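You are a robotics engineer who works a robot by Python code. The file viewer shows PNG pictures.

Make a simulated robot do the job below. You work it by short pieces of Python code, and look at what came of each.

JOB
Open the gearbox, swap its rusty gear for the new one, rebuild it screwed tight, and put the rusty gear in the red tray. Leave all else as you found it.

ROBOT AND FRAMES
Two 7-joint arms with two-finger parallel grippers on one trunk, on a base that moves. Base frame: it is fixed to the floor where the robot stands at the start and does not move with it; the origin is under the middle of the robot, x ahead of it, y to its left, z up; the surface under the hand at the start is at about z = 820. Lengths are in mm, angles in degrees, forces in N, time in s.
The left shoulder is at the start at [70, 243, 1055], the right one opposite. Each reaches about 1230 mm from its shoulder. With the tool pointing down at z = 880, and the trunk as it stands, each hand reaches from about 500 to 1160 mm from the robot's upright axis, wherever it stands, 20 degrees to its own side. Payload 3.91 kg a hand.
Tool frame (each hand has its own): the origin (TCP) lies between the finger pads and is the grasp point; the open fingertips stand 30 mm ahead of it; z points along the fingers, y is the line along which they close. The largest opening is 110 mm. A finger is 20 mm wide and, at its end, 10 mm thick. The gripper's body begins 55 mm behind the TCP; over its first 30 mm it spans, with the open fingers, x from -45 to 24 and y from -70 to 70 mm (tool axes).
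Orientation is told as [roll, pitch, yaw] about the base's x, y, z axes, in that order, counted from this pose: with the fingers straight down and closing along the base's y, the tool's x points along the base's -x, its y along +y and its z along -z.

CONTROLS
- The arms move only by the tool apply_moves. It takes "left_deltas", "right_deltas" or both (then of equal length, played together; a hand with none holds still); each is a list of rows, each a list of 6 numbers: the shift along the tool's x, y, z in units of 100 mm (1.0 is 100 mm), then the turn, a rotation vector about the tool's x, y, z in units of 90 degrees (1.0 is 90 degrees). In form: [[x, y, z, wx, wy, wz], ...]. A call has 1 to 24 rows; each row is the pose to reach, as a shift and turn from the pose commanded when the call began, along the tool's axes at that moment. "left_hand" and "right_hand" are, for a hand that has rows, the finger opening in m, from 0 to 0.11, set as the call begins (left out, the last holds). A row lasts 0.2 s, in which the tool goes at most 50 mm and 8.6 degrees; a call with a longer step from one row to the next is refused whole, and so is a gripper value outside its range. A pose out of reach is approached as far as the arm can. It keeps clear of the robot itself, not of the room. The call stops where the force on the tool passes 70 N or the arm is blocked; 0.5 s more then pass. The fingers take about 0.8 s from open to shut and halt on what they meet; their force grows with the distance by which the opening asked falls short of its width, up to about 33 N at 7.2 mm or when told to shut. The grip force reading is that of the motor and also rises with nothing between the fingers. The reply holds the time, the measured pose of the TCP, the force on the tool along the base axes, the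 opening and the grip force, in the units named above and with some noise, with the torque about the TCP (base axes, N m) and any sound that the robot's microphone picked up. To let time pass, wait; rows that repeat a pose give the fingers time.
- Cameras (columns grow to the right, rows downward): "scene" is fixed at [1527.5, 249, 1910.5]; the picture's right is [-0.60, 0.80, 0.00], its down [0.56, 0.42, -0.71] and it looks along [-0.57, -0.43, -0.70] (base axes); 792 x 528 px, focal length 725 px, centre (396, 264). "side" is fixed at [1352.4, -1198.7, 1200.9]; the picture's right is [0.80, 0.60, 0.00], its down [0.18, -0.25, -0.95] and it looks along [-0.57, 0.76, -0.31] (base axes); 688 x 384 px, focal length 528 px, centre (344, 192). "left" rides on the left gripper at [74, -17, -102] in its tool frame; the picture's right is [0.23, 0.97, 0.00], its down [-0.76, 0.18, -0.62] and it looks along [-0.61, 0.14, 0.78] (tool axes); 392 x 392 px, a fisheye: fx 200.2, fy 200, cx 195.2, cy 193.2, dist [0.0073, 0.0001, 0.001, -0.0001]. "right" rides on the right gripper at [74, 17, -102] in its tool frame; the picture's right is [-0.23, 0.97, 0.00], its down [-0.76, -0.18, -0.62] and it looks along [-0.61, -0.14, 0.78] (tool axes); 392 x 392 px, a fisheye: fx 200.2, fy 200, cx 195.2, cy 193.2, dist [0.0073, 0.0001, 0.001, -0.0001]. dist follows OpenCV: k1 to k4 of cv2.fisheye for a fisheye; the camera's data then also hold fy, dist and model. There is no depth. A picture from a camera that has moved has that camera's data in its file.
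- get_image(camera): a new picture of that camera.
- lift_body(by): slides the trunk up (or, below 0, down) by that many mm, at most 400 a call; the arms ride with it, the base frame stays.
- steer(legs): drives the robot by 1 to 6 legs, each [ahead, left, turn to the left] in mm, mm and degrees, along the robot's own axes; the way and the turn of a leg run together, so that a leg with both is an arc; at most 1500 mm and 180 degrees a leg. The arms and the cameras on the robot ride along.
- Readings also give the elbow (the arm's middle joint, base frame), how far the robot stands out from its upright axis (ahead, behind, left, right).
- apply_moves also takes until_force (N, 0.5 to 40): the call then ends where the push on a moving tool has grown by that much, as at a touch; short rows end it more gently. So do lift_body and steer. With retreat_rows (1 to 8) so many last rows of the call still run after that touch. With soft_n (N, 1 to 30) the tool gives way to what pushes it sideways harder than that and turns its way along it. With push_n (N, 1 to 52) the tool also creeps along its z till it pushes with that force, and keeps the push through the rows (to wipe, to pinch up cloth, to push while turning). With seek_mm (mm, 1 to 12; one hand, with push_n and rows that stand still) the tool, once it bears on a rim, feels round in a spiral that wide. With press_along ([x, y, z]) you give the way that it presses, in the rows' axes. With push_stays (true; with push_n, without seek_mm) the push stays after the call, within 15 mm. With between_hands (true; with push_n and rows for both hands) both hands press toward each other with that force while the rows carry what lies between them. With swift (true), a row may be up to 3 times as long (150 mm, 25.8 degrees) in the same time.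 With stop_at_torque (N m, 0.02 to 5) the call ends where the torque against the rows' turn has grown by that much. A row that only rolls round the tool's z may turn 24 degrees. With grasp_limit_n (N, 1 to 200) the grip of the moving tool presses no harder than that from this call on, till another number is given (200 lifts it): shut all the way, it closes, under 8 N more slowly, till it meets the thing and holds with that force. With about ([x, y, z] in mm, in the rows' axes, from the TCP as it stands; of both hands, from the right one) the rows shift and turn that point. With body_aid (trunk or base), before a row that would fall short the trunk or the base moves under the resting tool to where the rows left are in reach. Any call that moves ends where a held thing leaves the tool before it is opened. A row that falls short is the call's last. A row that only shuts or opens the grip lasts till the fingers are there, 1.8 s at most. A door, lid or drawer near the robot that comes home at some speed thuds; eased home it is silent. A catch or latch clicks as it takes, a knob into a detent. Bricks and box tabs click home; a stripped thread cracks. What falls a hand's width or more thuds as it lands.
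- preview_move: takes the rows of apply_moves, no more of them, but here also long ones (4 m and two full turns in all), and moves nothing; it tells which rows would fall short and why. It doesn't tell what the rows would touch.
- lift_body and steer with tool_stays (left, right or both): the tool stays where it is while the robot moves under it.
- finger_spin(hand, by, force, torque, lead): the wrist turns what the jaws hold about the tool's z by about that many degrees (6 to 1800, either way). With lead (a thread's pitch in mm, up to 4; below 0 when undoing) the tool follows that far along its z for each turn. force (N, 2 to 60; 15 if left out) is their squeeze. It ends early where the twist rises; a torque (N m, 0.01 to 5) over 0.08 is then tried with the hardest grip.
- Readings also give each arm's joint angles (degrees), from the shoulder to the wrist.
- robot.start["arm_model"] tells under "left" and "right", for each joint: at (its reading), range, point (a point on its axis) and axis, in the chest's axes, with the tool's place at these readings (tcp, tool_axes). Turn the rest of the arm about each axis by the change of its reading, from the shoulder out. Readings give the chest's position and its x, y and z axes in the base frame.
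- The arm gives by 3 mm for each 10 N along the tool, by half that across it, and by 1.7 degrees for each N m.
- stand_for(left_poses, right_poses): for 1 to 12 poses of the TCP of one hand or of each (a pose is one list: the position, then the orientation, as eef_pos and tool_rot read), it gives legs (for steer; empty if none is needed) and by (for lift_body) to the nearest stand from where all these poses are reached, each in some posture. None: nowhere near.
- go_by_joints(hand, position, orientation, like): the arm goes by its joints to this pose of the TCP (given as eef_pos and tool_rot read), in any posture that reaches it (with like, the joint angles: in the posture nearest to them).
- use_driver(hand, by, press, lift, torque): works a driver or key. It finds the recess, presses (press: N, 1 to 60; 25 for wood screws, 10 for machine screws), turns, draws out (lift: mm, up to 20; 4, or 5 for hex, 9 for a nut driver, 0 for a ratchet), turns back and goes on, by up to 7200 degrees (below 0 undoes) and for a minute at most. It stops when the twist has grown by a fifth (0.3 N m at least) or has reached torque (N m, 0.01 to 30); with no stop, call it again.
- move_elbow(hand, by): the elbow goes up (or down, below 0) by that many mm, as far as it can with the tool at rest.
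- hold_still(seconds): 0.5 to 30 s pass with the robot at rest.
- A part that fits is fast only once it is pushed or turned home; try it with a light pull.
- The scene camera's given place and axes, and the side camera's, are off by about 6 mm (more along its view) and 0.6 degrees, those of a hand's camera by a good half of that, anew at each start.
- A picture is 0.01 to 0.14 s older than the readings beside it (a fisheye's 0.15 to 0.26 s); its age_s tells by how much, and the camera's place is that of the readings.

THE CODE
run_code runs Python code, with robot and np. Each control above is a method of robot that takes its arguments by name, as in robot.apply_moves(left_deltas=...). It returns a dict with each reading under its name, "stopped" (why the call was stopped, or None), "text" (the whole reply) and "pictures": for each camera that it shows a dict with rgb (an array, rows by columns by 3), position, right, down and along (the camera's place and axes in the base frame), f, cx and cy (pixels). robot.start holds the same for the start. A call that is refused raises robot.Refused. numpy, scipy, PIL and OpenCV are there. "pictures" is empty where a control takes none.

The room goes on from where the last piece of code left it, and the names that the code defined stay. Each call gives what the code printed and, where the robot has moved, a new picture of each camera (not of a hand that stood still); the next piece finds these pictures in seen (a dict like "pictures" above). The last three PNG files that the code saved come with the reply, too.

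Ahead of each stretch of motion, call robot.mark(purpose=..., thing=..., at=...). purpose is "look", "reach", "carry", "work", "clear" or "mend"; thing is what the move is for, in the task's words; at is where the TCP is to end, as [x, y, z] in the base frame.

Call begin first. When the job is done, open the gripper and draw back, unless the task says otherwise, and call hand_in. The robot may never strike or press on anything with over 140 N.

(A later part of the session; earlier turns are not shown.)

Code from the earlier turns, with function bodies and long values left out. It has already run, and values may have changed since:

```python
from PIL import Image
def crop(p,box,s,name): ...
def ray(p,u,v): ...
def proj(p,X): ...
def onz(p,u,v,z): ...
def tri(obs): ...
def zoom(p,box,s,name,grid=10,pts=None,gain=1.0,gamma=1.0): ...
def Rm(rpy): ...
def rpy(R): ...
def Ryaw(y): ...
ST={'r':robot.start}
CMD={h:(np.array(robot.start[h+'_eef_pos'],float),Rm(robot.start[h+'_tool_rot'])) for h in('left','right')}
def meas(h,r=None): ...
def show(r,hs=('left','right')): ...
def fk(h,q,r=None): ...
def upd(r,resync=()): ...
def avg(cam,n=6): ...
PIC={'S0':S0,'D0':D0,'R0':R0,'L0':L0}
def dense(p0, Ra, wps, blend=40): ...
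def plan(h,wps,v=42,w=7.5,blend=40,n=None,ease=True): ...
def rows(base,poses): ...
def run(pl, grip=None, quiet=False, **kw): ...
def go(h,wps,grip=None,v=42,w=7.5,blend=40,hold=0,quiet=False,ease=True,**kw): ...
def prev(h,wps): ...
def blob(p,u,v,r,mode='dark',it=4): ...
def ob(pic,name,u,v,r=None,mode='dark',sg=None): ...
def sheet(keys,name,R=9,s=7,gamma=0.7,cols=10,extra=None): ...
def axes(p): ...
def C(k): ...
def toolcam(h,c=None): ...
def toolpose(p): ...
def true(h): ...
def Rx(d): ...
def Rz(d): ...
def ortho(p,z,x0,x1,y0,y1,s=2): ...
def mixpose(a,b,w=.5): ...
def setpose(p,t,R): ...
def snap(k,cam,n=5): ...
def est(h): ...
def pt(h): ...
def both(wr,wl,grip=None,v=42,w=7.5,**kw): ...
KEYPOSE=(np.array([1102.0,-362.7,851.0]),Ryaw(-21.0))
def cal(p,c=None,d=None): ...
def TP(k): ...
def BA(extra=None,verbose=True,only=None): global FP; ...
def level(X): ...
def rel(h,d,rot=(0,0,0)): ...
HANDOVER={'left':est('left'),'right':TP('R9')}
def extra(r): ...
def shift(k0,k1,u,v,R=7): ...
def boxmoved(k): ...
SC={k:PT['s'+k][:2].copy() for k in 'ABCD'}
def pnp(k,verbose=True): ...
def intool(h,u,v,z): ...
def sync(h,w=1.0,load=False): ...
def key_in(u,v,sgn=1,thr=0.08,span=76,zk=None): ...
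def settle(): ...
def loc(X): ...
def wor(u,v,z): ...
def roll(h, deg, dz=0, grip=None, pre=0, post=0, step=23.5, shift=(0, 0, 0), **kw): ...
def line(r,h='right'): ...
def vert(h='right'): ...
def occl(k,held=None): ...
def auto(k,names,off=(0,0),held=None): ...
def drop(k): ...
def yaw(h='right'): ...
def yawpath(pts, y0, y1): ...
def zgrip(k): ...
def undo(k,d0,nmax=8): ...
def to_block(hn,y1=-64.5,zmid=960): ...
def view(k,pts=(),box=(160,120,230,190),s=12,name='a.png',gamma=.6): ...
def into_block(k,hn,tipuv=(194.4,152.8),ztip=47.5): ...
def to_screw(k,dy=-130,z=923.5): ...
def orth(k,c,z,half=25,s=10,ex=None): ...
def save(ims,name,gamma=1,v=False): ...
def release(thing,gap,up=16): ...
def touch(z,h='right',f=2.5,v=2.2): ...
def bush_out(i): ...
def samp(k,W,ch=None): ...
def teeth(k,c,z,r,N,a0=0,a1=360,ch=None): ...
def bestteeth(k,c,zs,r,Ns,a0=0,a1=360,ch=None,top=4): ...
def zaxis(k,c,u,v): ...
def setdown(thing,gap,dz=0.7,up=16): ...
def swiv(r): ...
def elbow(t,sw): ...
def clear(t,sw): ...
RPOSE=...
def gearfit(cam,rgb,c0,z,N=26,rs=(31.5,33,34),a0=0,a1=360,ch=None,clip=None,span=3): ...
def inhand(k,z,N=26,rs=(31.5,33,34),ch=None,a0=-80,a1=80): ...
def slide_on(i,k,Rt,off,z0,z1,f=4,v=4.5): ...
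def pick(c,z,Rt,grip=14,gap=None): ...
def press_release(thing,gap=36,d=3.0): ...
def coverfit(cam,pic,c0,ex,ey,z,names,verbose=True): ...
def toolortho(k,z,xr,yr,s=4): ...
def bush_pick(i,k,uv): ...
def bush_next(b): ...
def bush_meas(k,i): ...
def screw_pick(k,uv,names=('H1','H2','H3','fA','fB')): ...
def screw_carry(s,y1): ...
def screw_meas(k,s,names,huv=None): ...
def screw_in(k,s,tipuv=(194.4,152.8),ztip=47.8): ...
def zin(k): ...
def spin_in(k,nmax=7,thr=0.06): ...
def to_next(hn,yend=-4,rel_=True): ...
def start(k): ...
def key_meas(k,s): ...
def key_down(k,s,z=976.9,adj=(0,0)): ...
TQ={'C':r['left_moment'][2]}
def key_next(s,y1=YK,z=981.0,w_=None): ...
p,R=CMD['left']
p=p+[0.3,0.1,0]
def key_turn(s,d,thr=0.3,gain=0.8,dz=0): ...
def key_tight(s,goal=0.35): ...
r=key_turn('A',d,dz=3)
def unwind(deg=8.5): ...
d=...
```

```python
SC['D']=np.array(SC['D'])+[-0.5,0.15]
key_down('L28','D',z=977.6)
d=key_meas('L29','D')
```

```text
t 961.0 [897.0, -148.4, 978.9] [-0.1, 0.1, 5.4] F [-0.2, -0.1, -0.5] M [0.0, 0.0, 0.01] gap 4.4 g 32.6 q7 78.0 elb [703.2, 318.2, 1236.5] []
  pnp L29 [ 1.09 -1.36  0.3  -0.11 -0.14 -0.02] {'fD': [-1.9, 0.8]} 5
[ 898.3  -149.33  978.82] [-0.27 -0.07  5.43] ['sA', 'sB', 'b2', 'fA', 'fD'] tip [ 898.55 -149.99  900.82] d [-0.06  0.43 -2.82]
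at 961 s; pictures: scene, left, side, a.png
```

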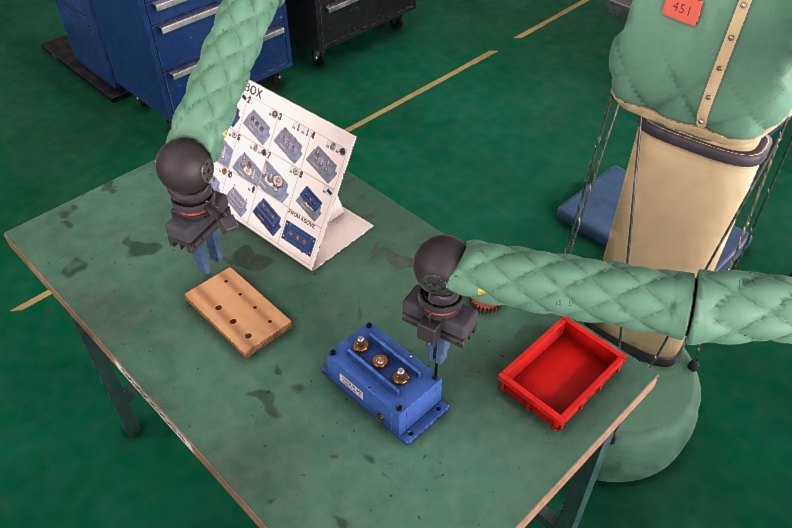

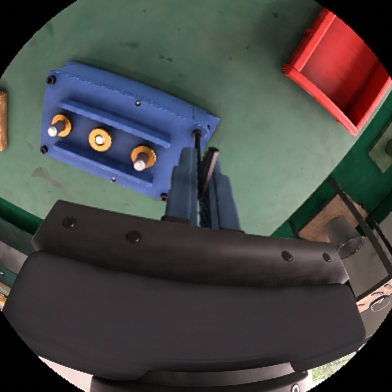

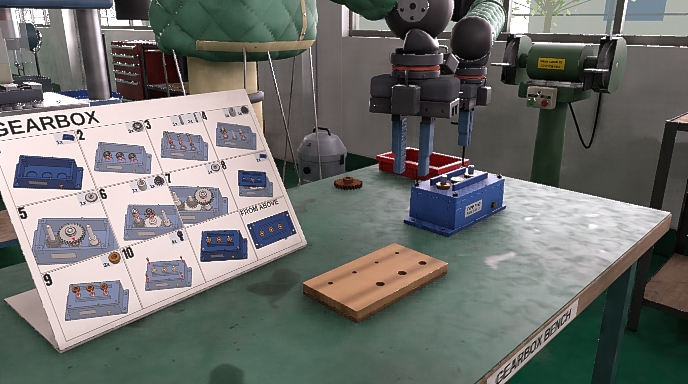

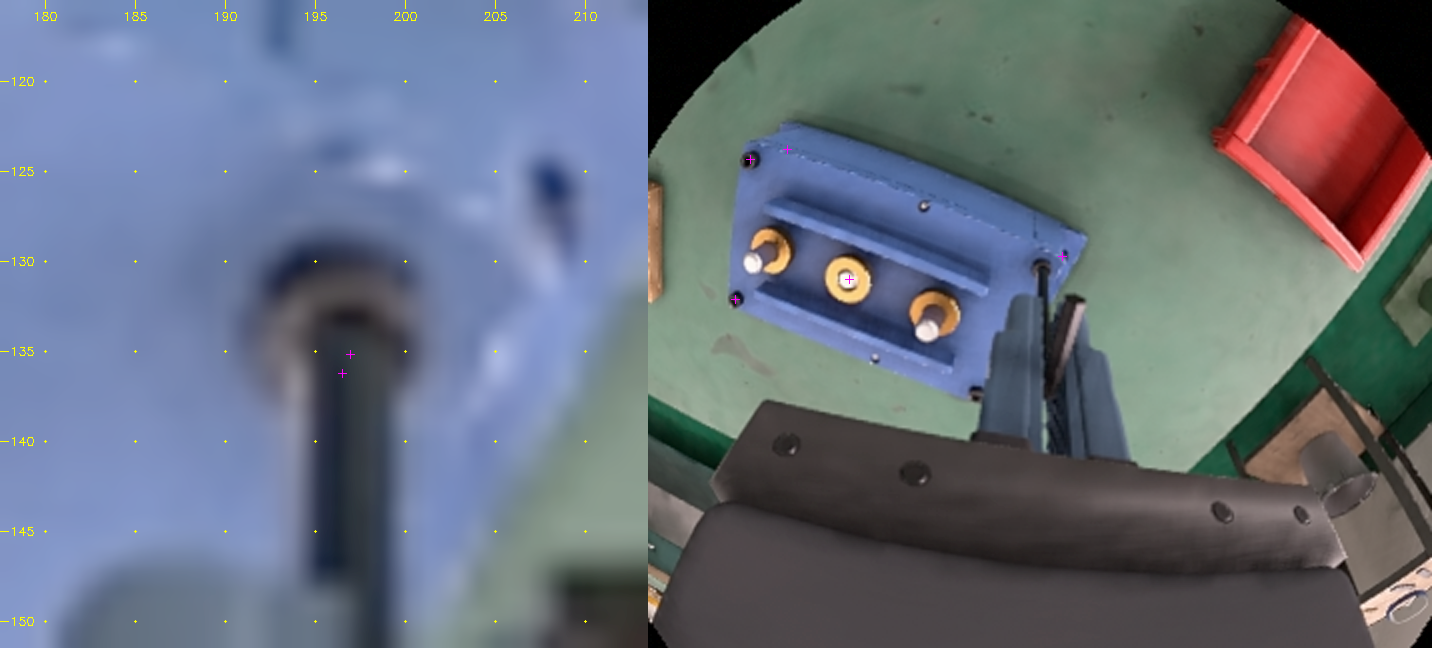

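```python
r=key_turn('D',(0.2,0.0),dz=1.5)
if r['left_eef_pos'][2]<974.5: key_tight('D')
else: d=key_meas('L30','D')
print(TQ)
```

```text
t 966.9 [898.2, -148.8, 971.8] [0.2, -0.2, -71.7] F [-1.0, -2.3, 0.2] M [-0.06, 0.01, 0.12] gap 4.5 g 33.3 q7 1.8 elb [709.4, 318.4, 1259.2] ['stopped in row 21 (left hand): the torque grew by the amount asked; the commanded pose is now the measured one']
  est left [ 897.9 -148.2  972.2] [  0.21  -0.2  -71.68]  cmd-est [ 0.2  0.3 -0.1]
  t 967.9 [898.3, -148.8, 971.8] [0.5, -0.1, -77.4] F [-2.5, -0.7, -1.3] M [0.04, 0.06, 0.3] gap 4.8 g 32.4 q7 -3.7 elb [706.9, 320.7, 1261.6] []
  t 968.7 [898.1, -148.9, 971.8] [0.8, 0.0, -84.0] F [1.0, -0.5, 1.3] M [0.06, -0.11, 0.37] gap 4.8 g 32.8 q7 -10.0 elb [709.5, 315.9, 1265.3] []
{'C': 0.38, 'A': 0.4, 'D': 0.37}
at 969 s; pictures: scene, left, side
```

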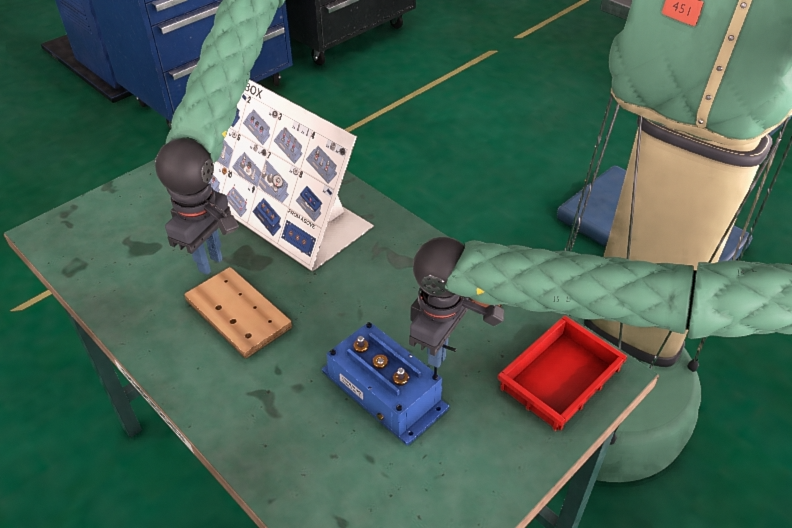

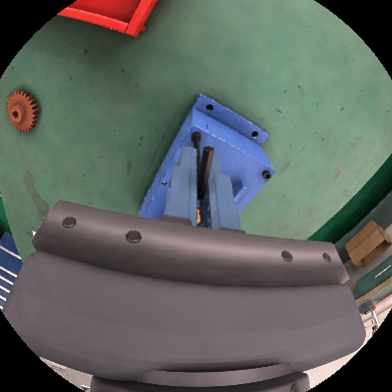

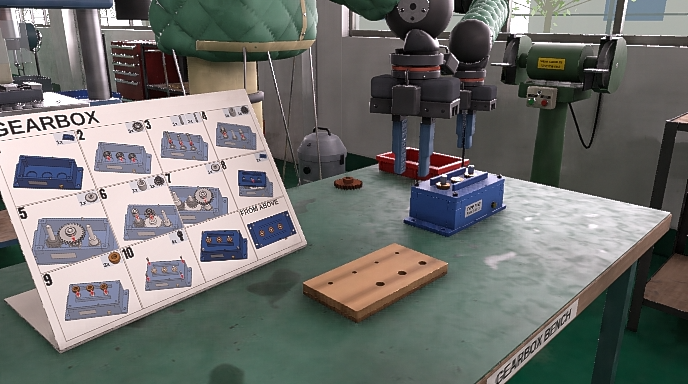

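```python
unwind(9)
if key_next('B',10): d=key_meas('L31','B')
```

```text
t 969.4 [897.8, -148.8, 971.8] [0.4, -0.3, -76.1] F [0.5, -0.4, -0.6] M [-0.05, 0.03, 0.02] gap 4.6 g 32.8 q7 -2.4 elb [710.8, 318.2, 1262.4] []
  t 970.5 [899.0, -148.8, 981.8] [0.5, -0.1, -75.7] F [-0.4, -0.4, -1.1] M [0.0, -0.01, -0.06] gap 4.6 g 32.9 q7 -1.9 elb [708.3, 319.0, 1266.4] []
  t 974.1 [963.5, -324.9, 981.2] [0.0, 0.3, 9.6] F [0.0, -0.1, 0.2] M [-0.01, 0.0, 0.01] gap 4.6 g 33.4 q7 74.0 elb [706.7, 113.7, 1242.0] []
  est left [ 963.  -325.1  981.5] [-0.08  0.3   9.6 ]  cmd-est [-0.  -0.4 -0.5]
  pnp L31 [-0.39 -0.73  0.35  0.01  0.01 -0.12] {'fD': [-0.0, 1.6]} 7
[ 962.66 -325.87  981.83] [-0.06  0.31  9.48] ['sA', 'sC', 'sD', 'b2', 'fA', 'fB', 'fD'] tip [ 962.39 -326.33  903.83] d [ 0.62  0.82 -5.83]
at 974 s; pictures: scene, left, side, a.png
```

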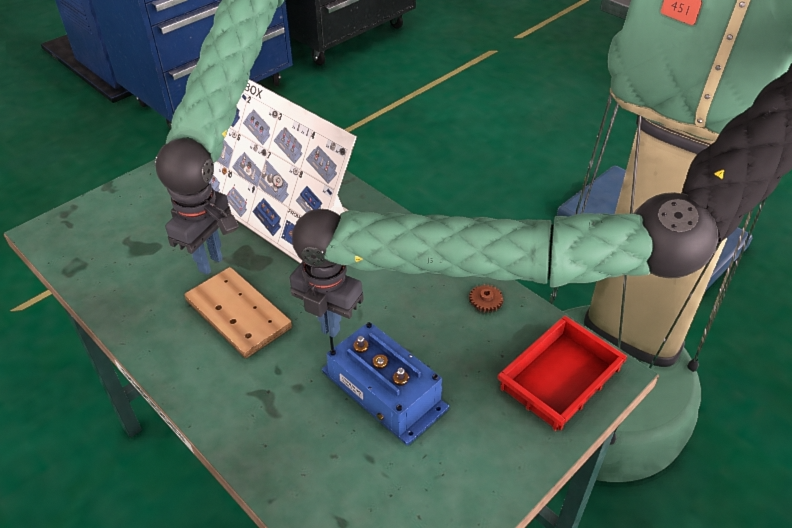

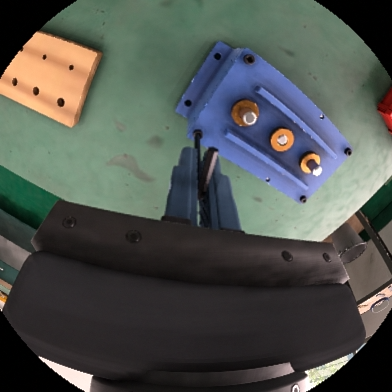

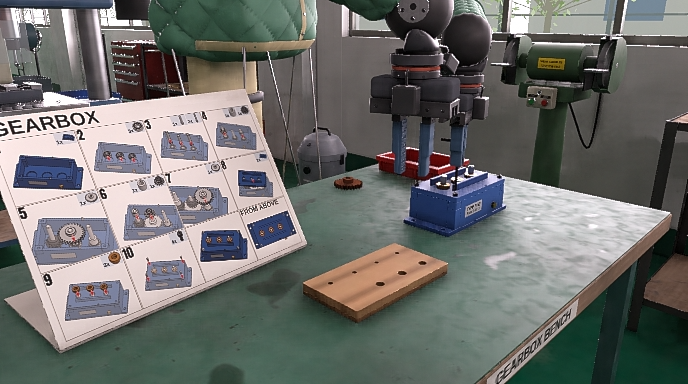

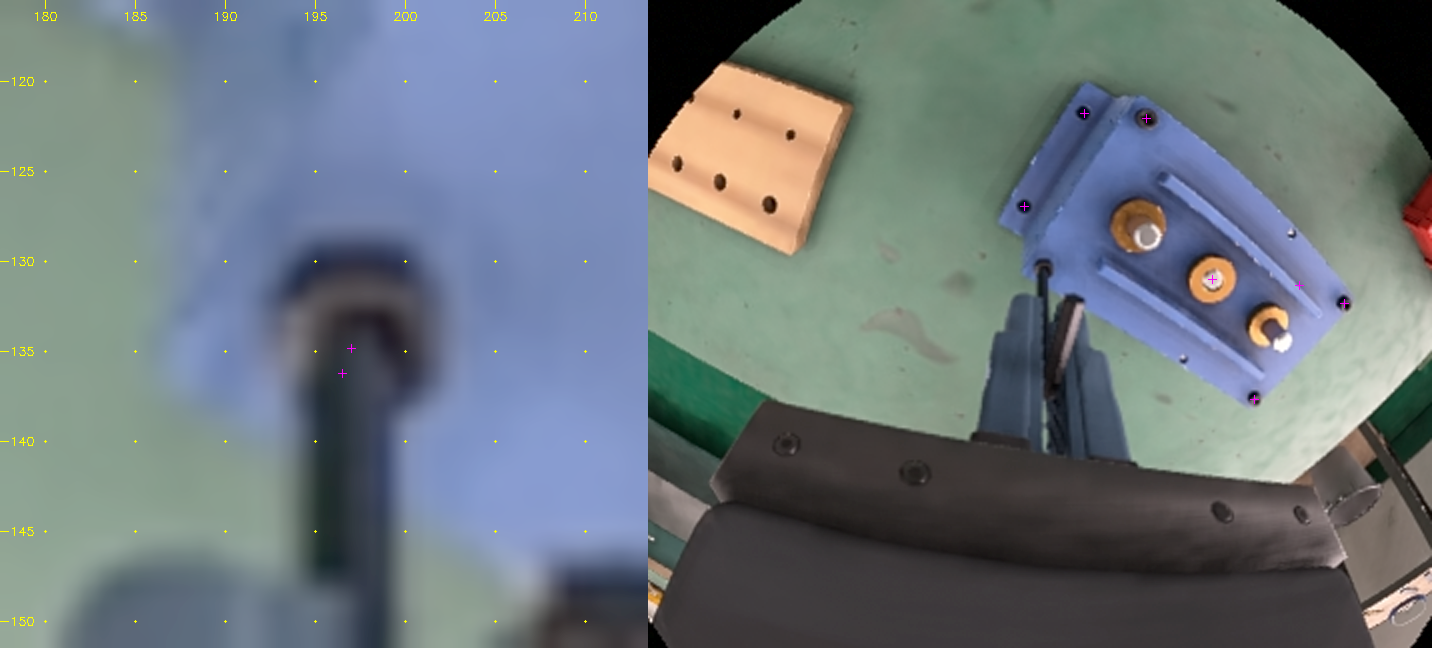

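```python
r=key_turn('B',(0.7,1.0),dz=4,gain=0.9)
if r['left_eef_pos'][2]<974.5: key_tight('B')
else: d=key_meas('L32','B')
print(TQ)
```

```text
t 977.8 [962.9, -324.6, 973.9] [0.5, 0.2, -23.4] F [1.0, 0.9, 0.1] M [0.06, -0.06, 0.13] gap 4.7 g 32.5 q7 41.1 elb [703.8, 108.9, 1241.3] ['stopped in row 10 (left hand): the torque grew by the amount asked; the commanded pose is now the measured one']
  est left [ 963.2 -324.8  974. ] [  0.46   0.17 -23.44]  cmd-est [-0.1 -0.1 -0. ]
  t 978.5 [964.3, -324.0, 972.8] [0.2, 0.2, -29.0] F [0.9, -0.8, 2.5] M [-0.02, -0.08, 0.31] gap 4.6 g 33.1 q7 35.5 elb [704.0, 110.9, 1245.2] []
  t 979.2 [964.0, -323.8, 972.8] [0.4, 0.3, -33.9] F [1.1, 0.7, 2.8] M [0.13, -0.06, 0.38] gap 5.0 g 32.9 q7 30.6 elb [706.1, 111.5, 1245.3] []
{'C': 0.38, 'A': 0.4, 'D': 0.37, 'B': 0.38}
at 979 s; pictures: scene, left, side
```

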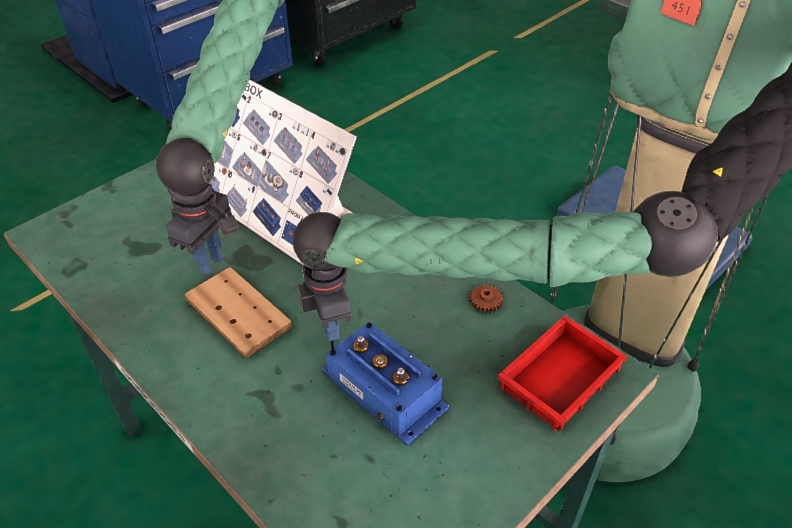

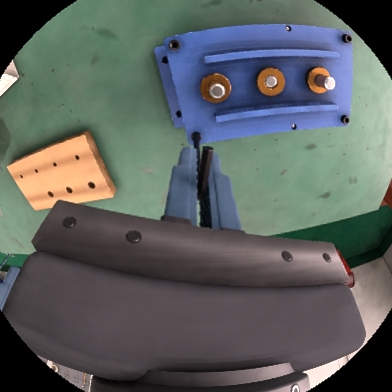

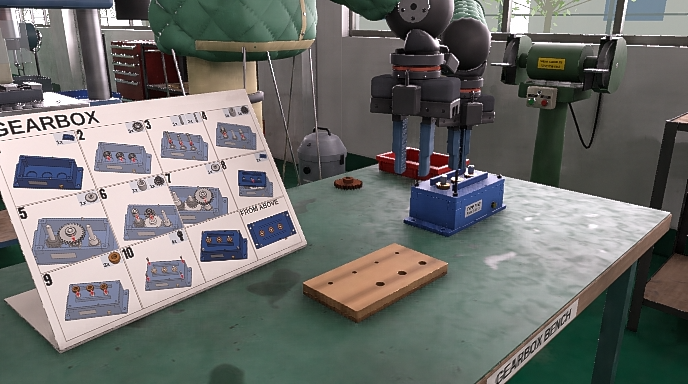

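```python
unwind(9)
ok=key_next(None); print(ok)
PL,RLh=HANDOVER['left']; PR,RRh=HANDOVER['right']
sync('right')
pre=PR-RRh[:,2]*55
prev('left',[(PL,RLh)]); prev('right',[(pre,RRh),(PR,RRh)])
print([k for k in PIC if k[0]=='R'][:14])
for k in['R4','R5','R6','R7','R8']:
    if k in PIC: print(k,TP(k)[0].round(1),PIC[k].get('rd',{}).get('time_s'),PIC[k].get('rd',{}).get('right_finger_gap'))
```

```text
t 980.0 [962.8, -324.4, 974.7] [0.4, 0.3, -26.1] F [-0.2, 0.7, 0.1] M [0.07, 0.04, -0.04] gap 4.5 g 32.9 q7 38.3 elb [708.0, 110.9, 1239.7] []
  t 981.0 [960.5, -325.6, 981.7] [0.3, 0.3, -26.1] F [-0.5, -0.2, -0.4] M [0.01, 0.02, 0.02] gap 4.5 g 33.2 q7 38.4 elb [704.9, 109.7, 1244.7] []
True
every row is in reach
every row is in reach
['R0', 'R1', 'R2', 'R3', 'R4', 'R5', 'R6', 'R7', 'R8', 'R9', 'R10', 'R11', 'R21', 'R22']
R4 [1089.3 -356.2  902.5] 16.6 29.8
R5 [1103.5 -363.7  857.6] 17.8 22.1
R6 [1101.9 -362.9  850.2] 19.6 22.1
R7 [1101.6 -362.5  851.7] 21.6 4.2
R8 [1041.5 -351.  1004.3] 25.4 4.2
at 981 s; pictures: scene, left, side
```

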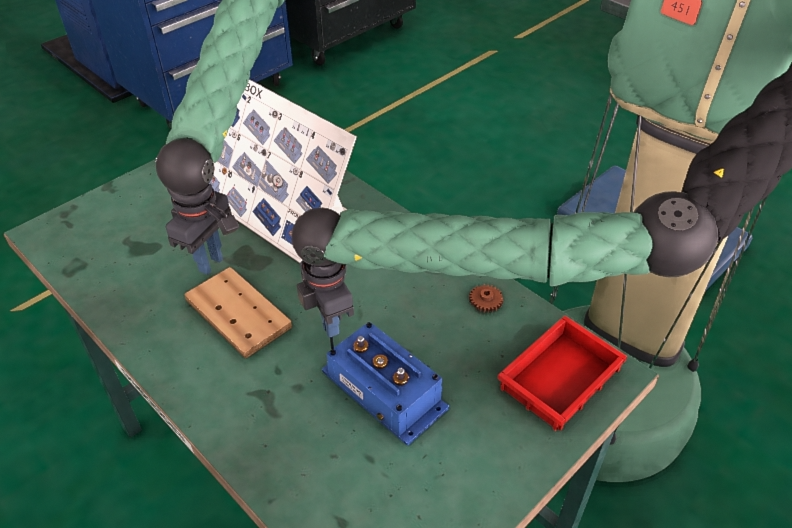

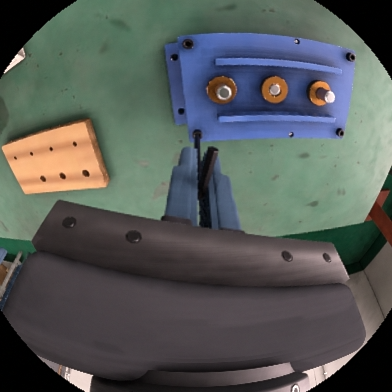

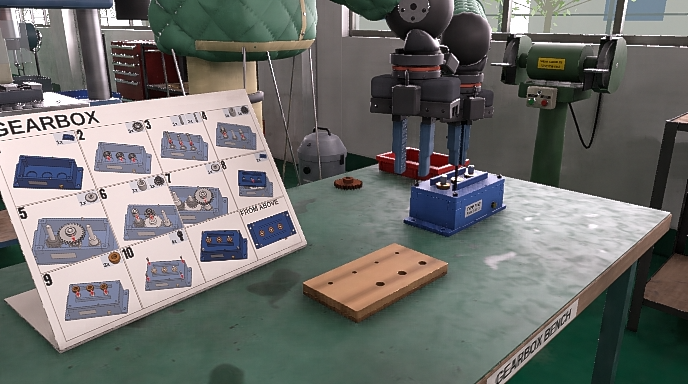

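```python
robot.mark(purpose='carry',thing='hex key',at=list(PL))
pl,Rl=CMD['left']; pre=PR-RRh[:,2]*40
wl=[(pl+[3,1,22],Rl,12),(PL,RLh)]
wr=[(pre-RRh[:,2]*30,RRh,25),(pre,RRh)]
r=both(wr,wl,quiet=True,w=7.5); r=settle(); line(r,'left'); line(r); pt('left'); pt('right')
snap('R110','right',8); snap('L33','left',8)
tl,Rl=TP('L33'); tipt=intool('left',196.4,136.2,78.5)
K=[tl+Rl@(tipt*[1,1,0]+[0,0,z]) for z in(78.5,61.5,35)]
tr,Rr=TP('R110'); print([(Rr.T@(k-tr)).round(1) for k in K])
a=zoom(PIC['R110'],(150,70,250,200),7,None,gamma=.6,pts=[proj(C('R110'),k) for k in K]); b=zoom(PIC['R8'],(150,70,250,200),7,None,gamma=.6)
Image.fromarray(np.hstack([a,b])).save('a.png')
```

```text
t 983.9 [1031.2, -287.1, 1030.3] [-44.9, -0.3, 9.9] F [0.9, -0.3, -0.4] M [0.01, 0.0, -0.01] gap 4.5 g 33.1 q7 57.7 elb [677.1, 236.3, 1156.0] []
  t 983.9 [1049.0, -378.5, 1034.7] [0.4, 44.8, -79.6] F [-0.5, 0.5, -0.5] M [0.02, -0.01, 0.02] gap 23.7 g 0.1 q7 -98.3 elb [604.4, -626.9, 1347.8] []
  est left [1030.7 -286.9 1029.8] [-44.85  -0.33   9.93]  cmd-est [-1.4 -2.  -0.8]
  est right [1048.6 -378.  1034.1] [  0.37  44.74 -79.61]  cmd-est [-2.7 -0.1 -1.1]
[array([-15.6,  -1.4,  68.6]), array([ 1.4, -1.4, 68.5]), array([27.9, -1.3, 68.3])]
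at 984 s; pictures: scene, right, left, side, a.png
```

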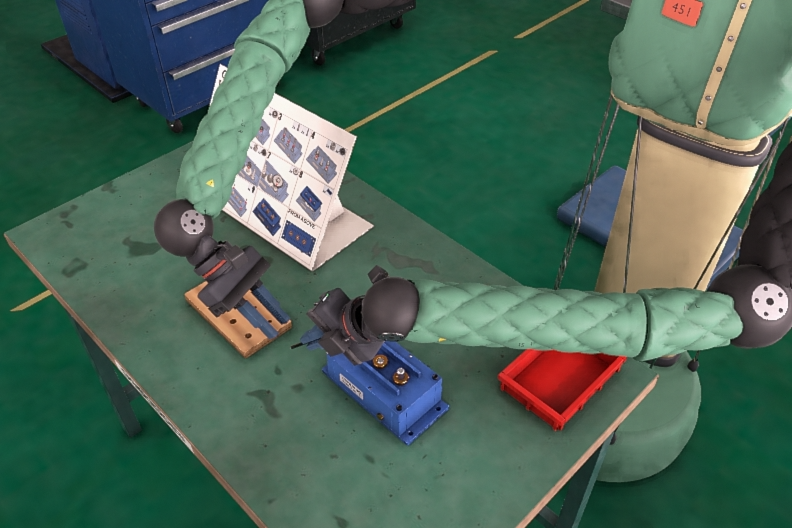

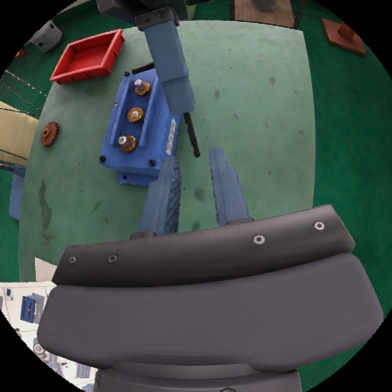

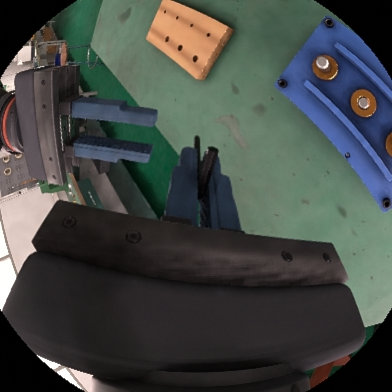

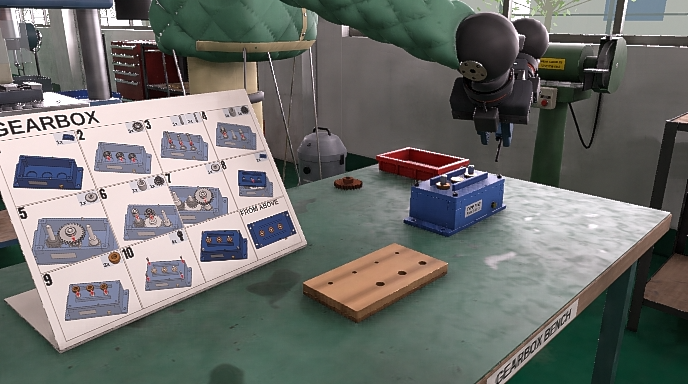

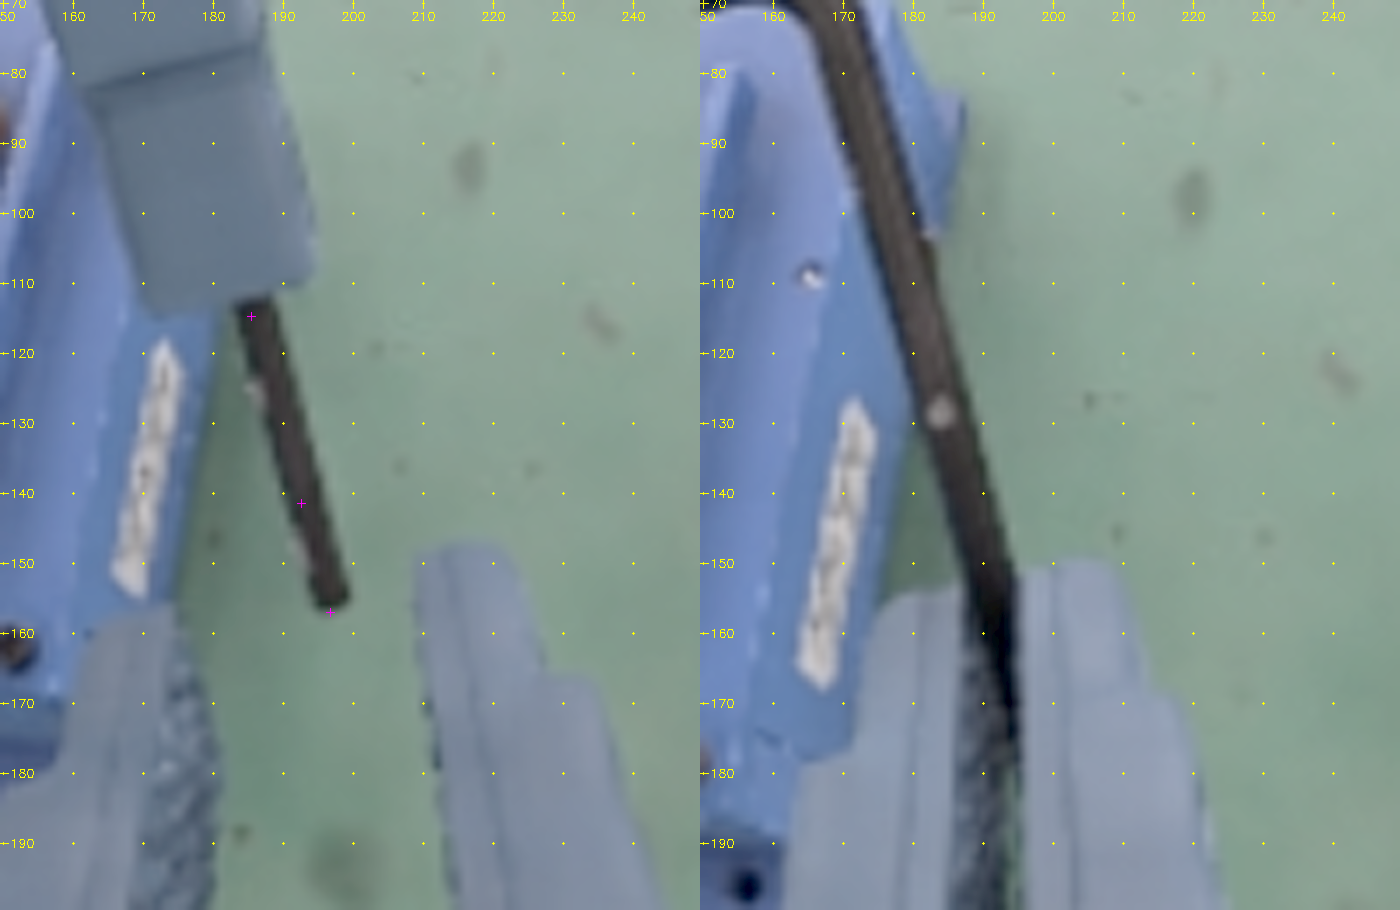

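```python
CMD['right']=(tr,Rr); g=rel('right',[2.8,-1.1,41.8])
robot.mark(purpose='reach',thing='hex key',at=list(g[0]))
ps=[rel('right',np.array([2.8*min(1,s*2),-1.1*min(1,s*2),41.8*s])) for s in(.3,.65,.88,.97,1)]
r=run({'right':ps},{'right':20},quiet=True); r=settle(); line(r)
snap('R111','right',8); snap('L34','left',8)
tl,Rl=TP('L34'); K=[tl+Rl@(tipt*[1,1,0]+[0,0,z]) for z in(77.5,60.5,35)]
tr,Rr=TP('R111'); print([(Rr.T@(k-tr)).round(1) for k in K])
a=zoom(PIC['R111'],(150,70,250,200),7,None,gamma=.6,pts=[proj(C('R111'),k) for k in K]); b=zoom(PIC['L34'],(140,100,240,230),7,None,gamma=.6); c=zoom(PIC['L9'],(140,100,240,230),7,None,gamma=.6)
Image.fromarray(np.hstack([a,b,c])).save('a.png')
```

```text
t 985.6 [1041.2, -347.2, 1005.0] [0.4, 44.8, -79.5] F [0.0, 0.9, 0.4] M [0.01, -0.02, -0.03] gap 19.3 g 0.0 q7 -97.5 elb [606.2, -622.3, 1333.6] []
[array([-17.2,   1. ,  25.5]), array([-0.2,  1. , 25.4]), array([25.3,  1.1, 25.2])]
at 986 s; pictures: scene, right, side
```

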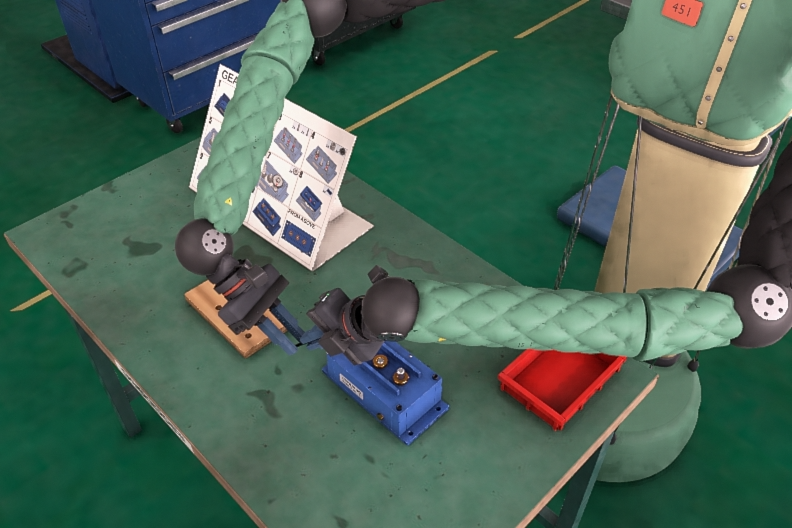

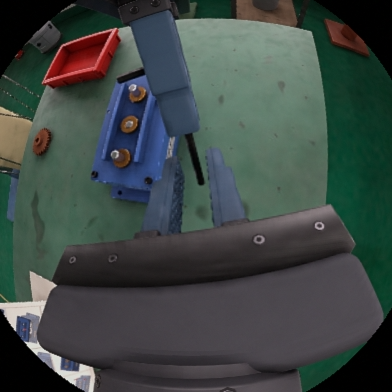

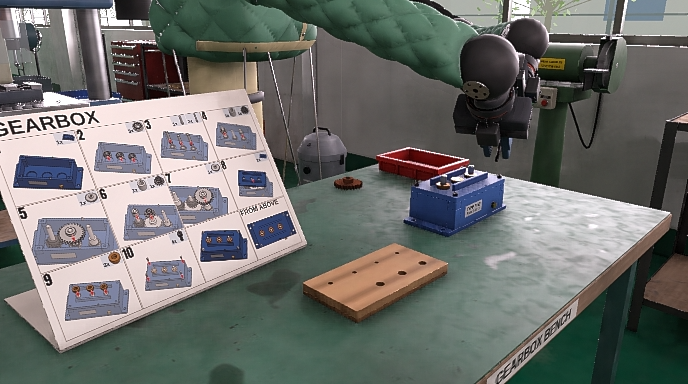

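```python
CMD['right']=(tr,Rr); g=rel('right',[0,1.1,-1.2])
r=run({'right':[g,g]},{'right':0},quiet=True); line(r); line(r,'left')
if 3.5<r['right_finger_gap']<6.5:
    sync('left'); q=rel('left',[0,0,-85])
    robot.mark(purpose='clear',thing='hex key',at=list(q[0]))
    ps=[rel('left',[0,0,-z]) for z in(0,0,6,30,65)]
    r=run({'left':ps},{'left':36},quiet=True); line(r,'left'); line(r)
snap('R112','right',5)
a=zoom(PIC['R112'],(120,30,250,200),5,None,gamma=.6); b=zoom(PIC['R8'],(120,30,250,200),5,None,gamma=.6)
Image.fromarray(np.hstack([a,b])).save('a.png')
```

```text
t 986.5 [1041.6, -346.6, 1006.2] [0.4, 44.8, -79.6] F [-0.2, 1.4, -0.2] M [-0.11, -0.03, -0.06] gap 4.1 g 32.9 q7 -97.5 elb [609.9, -618.0, 1332.6] []
  t 986.5 [1030.9, -287.7, 1030.8] [-44.9, -0.3, 9.9] F [-0.4, -1.4, 0.1] M [-0.01, 0.05, 0.0] gap 4.5 g 32.7 q7 57.7 elb [673.7, 231.6, 1157.1] []
  t 988.4 [1018.8, -242.4, 1077.9] [-44.9, -0.3, 9.9] F [0.5, -0.3, 0.2] M [0.0, -0.04, 0.02] gap 36.5 g 0.0 q7 61.2 elb [679.0, 284.7, 1164.8] []
  t 988.4 [1041.8, -348.7, 1006.9] [0.4, 44.8, -79.6] F [0.0, 0.3, 0.3] M [0.01, -0.01, 0.01] gap 4.1 g 32.7 q7 -97.7 elb [609.6, -621.6, 1334.1] []
at 988 s; pictures: scene, right, left, side, a.png
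```

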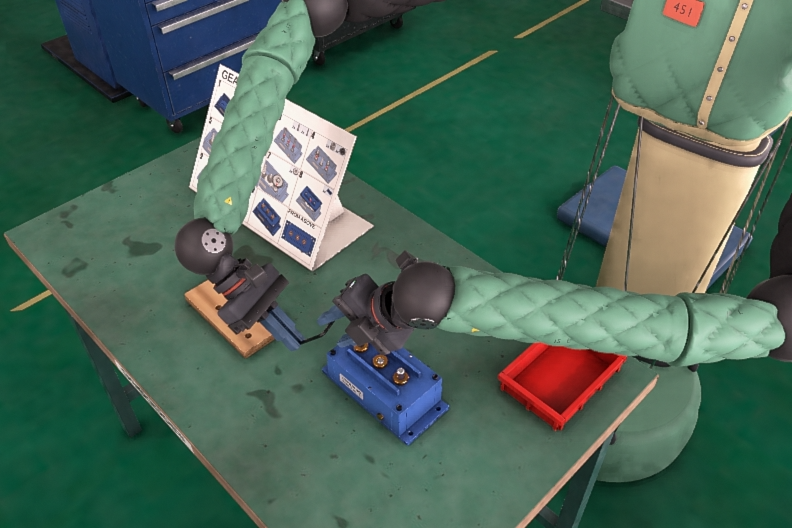

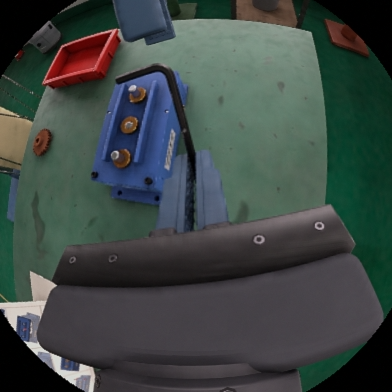

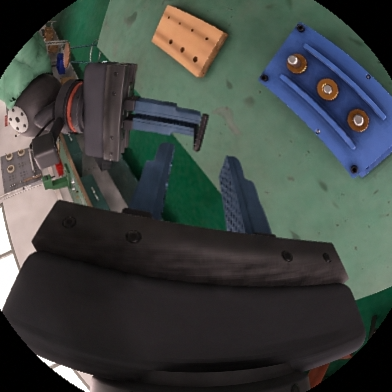

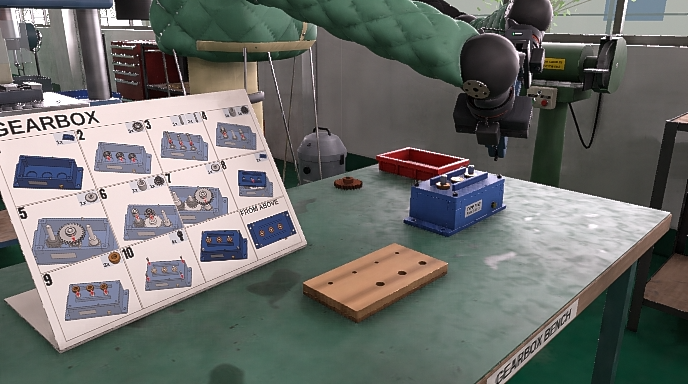

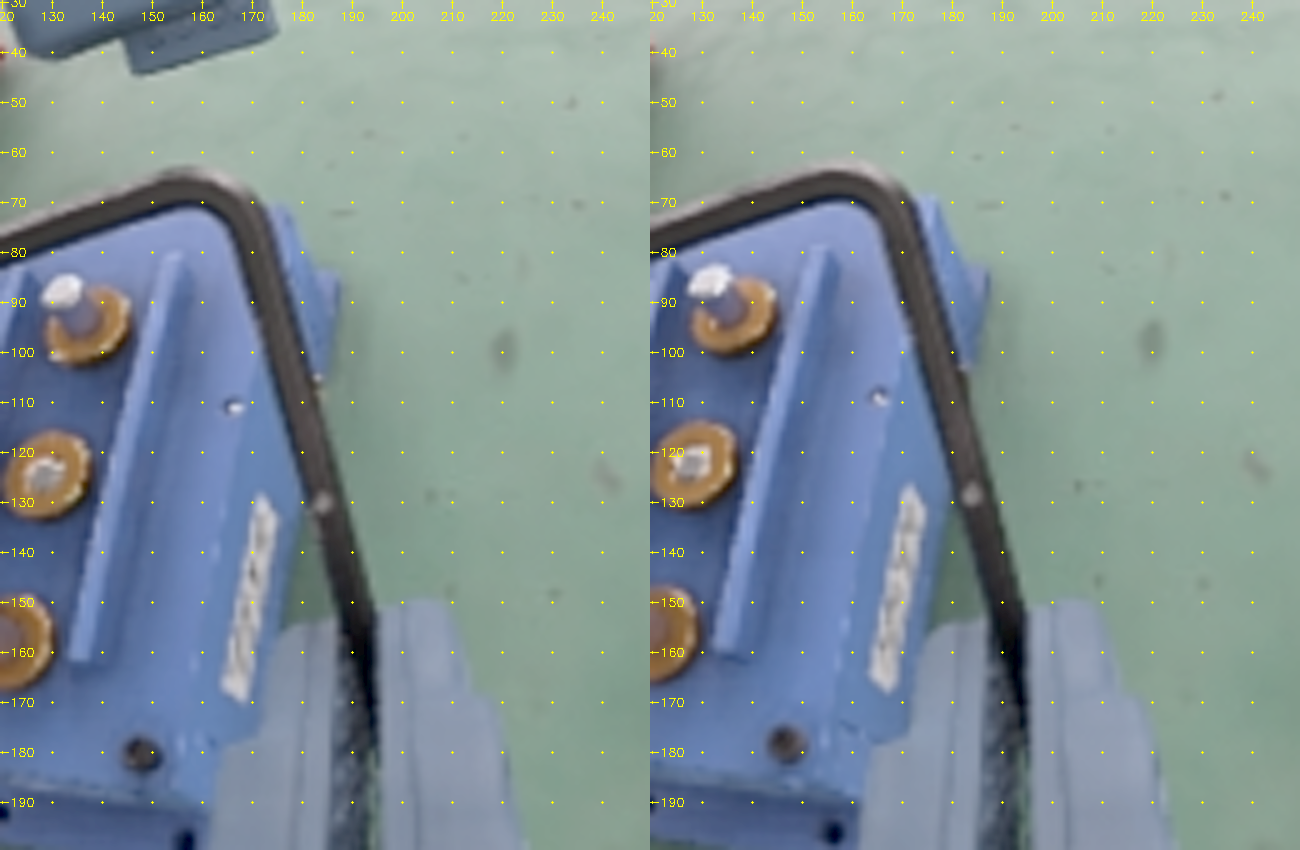

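```python
KP,KR=KEYPOSE; sync('right'); sync('left')
robot.mark(purpose='carry',thing='hex key',at=list(KP))
pl,Rl=CMD['left']
wl=[(pl-Rl[:,2]*50,Rl,40),(np.r_[910,250,1100],Ryaw(0))]
wr=[(KP+[-8,2,75],KR,35),(KP+[0,0,12],KR)]
r=both(wr,wl,grip={'left':80},quiet=True,w=7.5); line(r); line(r,'left')
r=touch(848,f=2.0,v=2.5); pt('right')
snap('R113','right',5)
a=zoom(PIC['R113'],(100,30,250,200),4.5,None,gamma=.6); b=zoom(PIC['R7'],(100,30,250,200),4.5,None,gamma=.6)
Image.fromarray(np.hstack([a,b])).save('a.png')
print(RPOSE)
```

```text
t 992.1 [1101.5, -360.6, 861.9] [0.4, -0.2, -21.1] F [-0.5, 1.2, -0.2] M [0.0, -0.03, 0.01] gap 4.1 g 33.6 q7 -134.7 elb [682.0, -503.0, 1316.7] []
  t 992.1 [912.1, 251.5, 1097.6] [0.0, 0.2, 0.4] F [0.1, -0.2, -0.2] M [0.03, -0.03, -0.01] gap 79.9 g 0.0 q7 50.3 elb [550.1, 610.6, 1291.3] []
  t 994.1 [1100.1, -359.9, 849.6] [0.3, -0.2, -21.1] F [-1.2, -0.1, 0.9] M [0.0, -0.03, 0.05] gap 4.1 g 33.0 q7 -135.3 elb [684.1, -500.7, 1309.8] ["stopped in row 6 (right hand): the force on the tool changed by as much as was asked; the commanded pose now lies on the row's line, as far along as the tool got"]
  est right [1100.2 -360.3  849.8] [  0.28  -0.09 -21.13]  cmd-est [ 1.8 -2.4 -0.3]
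(array([ 632.60659919, -207.46257498,  860.17336048]), array([[ 1.41344383e-01,  9.89960486e-01, -4.38915883e-05],
       [ 9.89960413e-01, -1.41344355e-01,  3.93513372e-04],
       [ 3.83358861e-04, -9.90718394e-05, -9.99999922e-01]]))
at 994 s; pictures: scene, right, left, side, a.png
```

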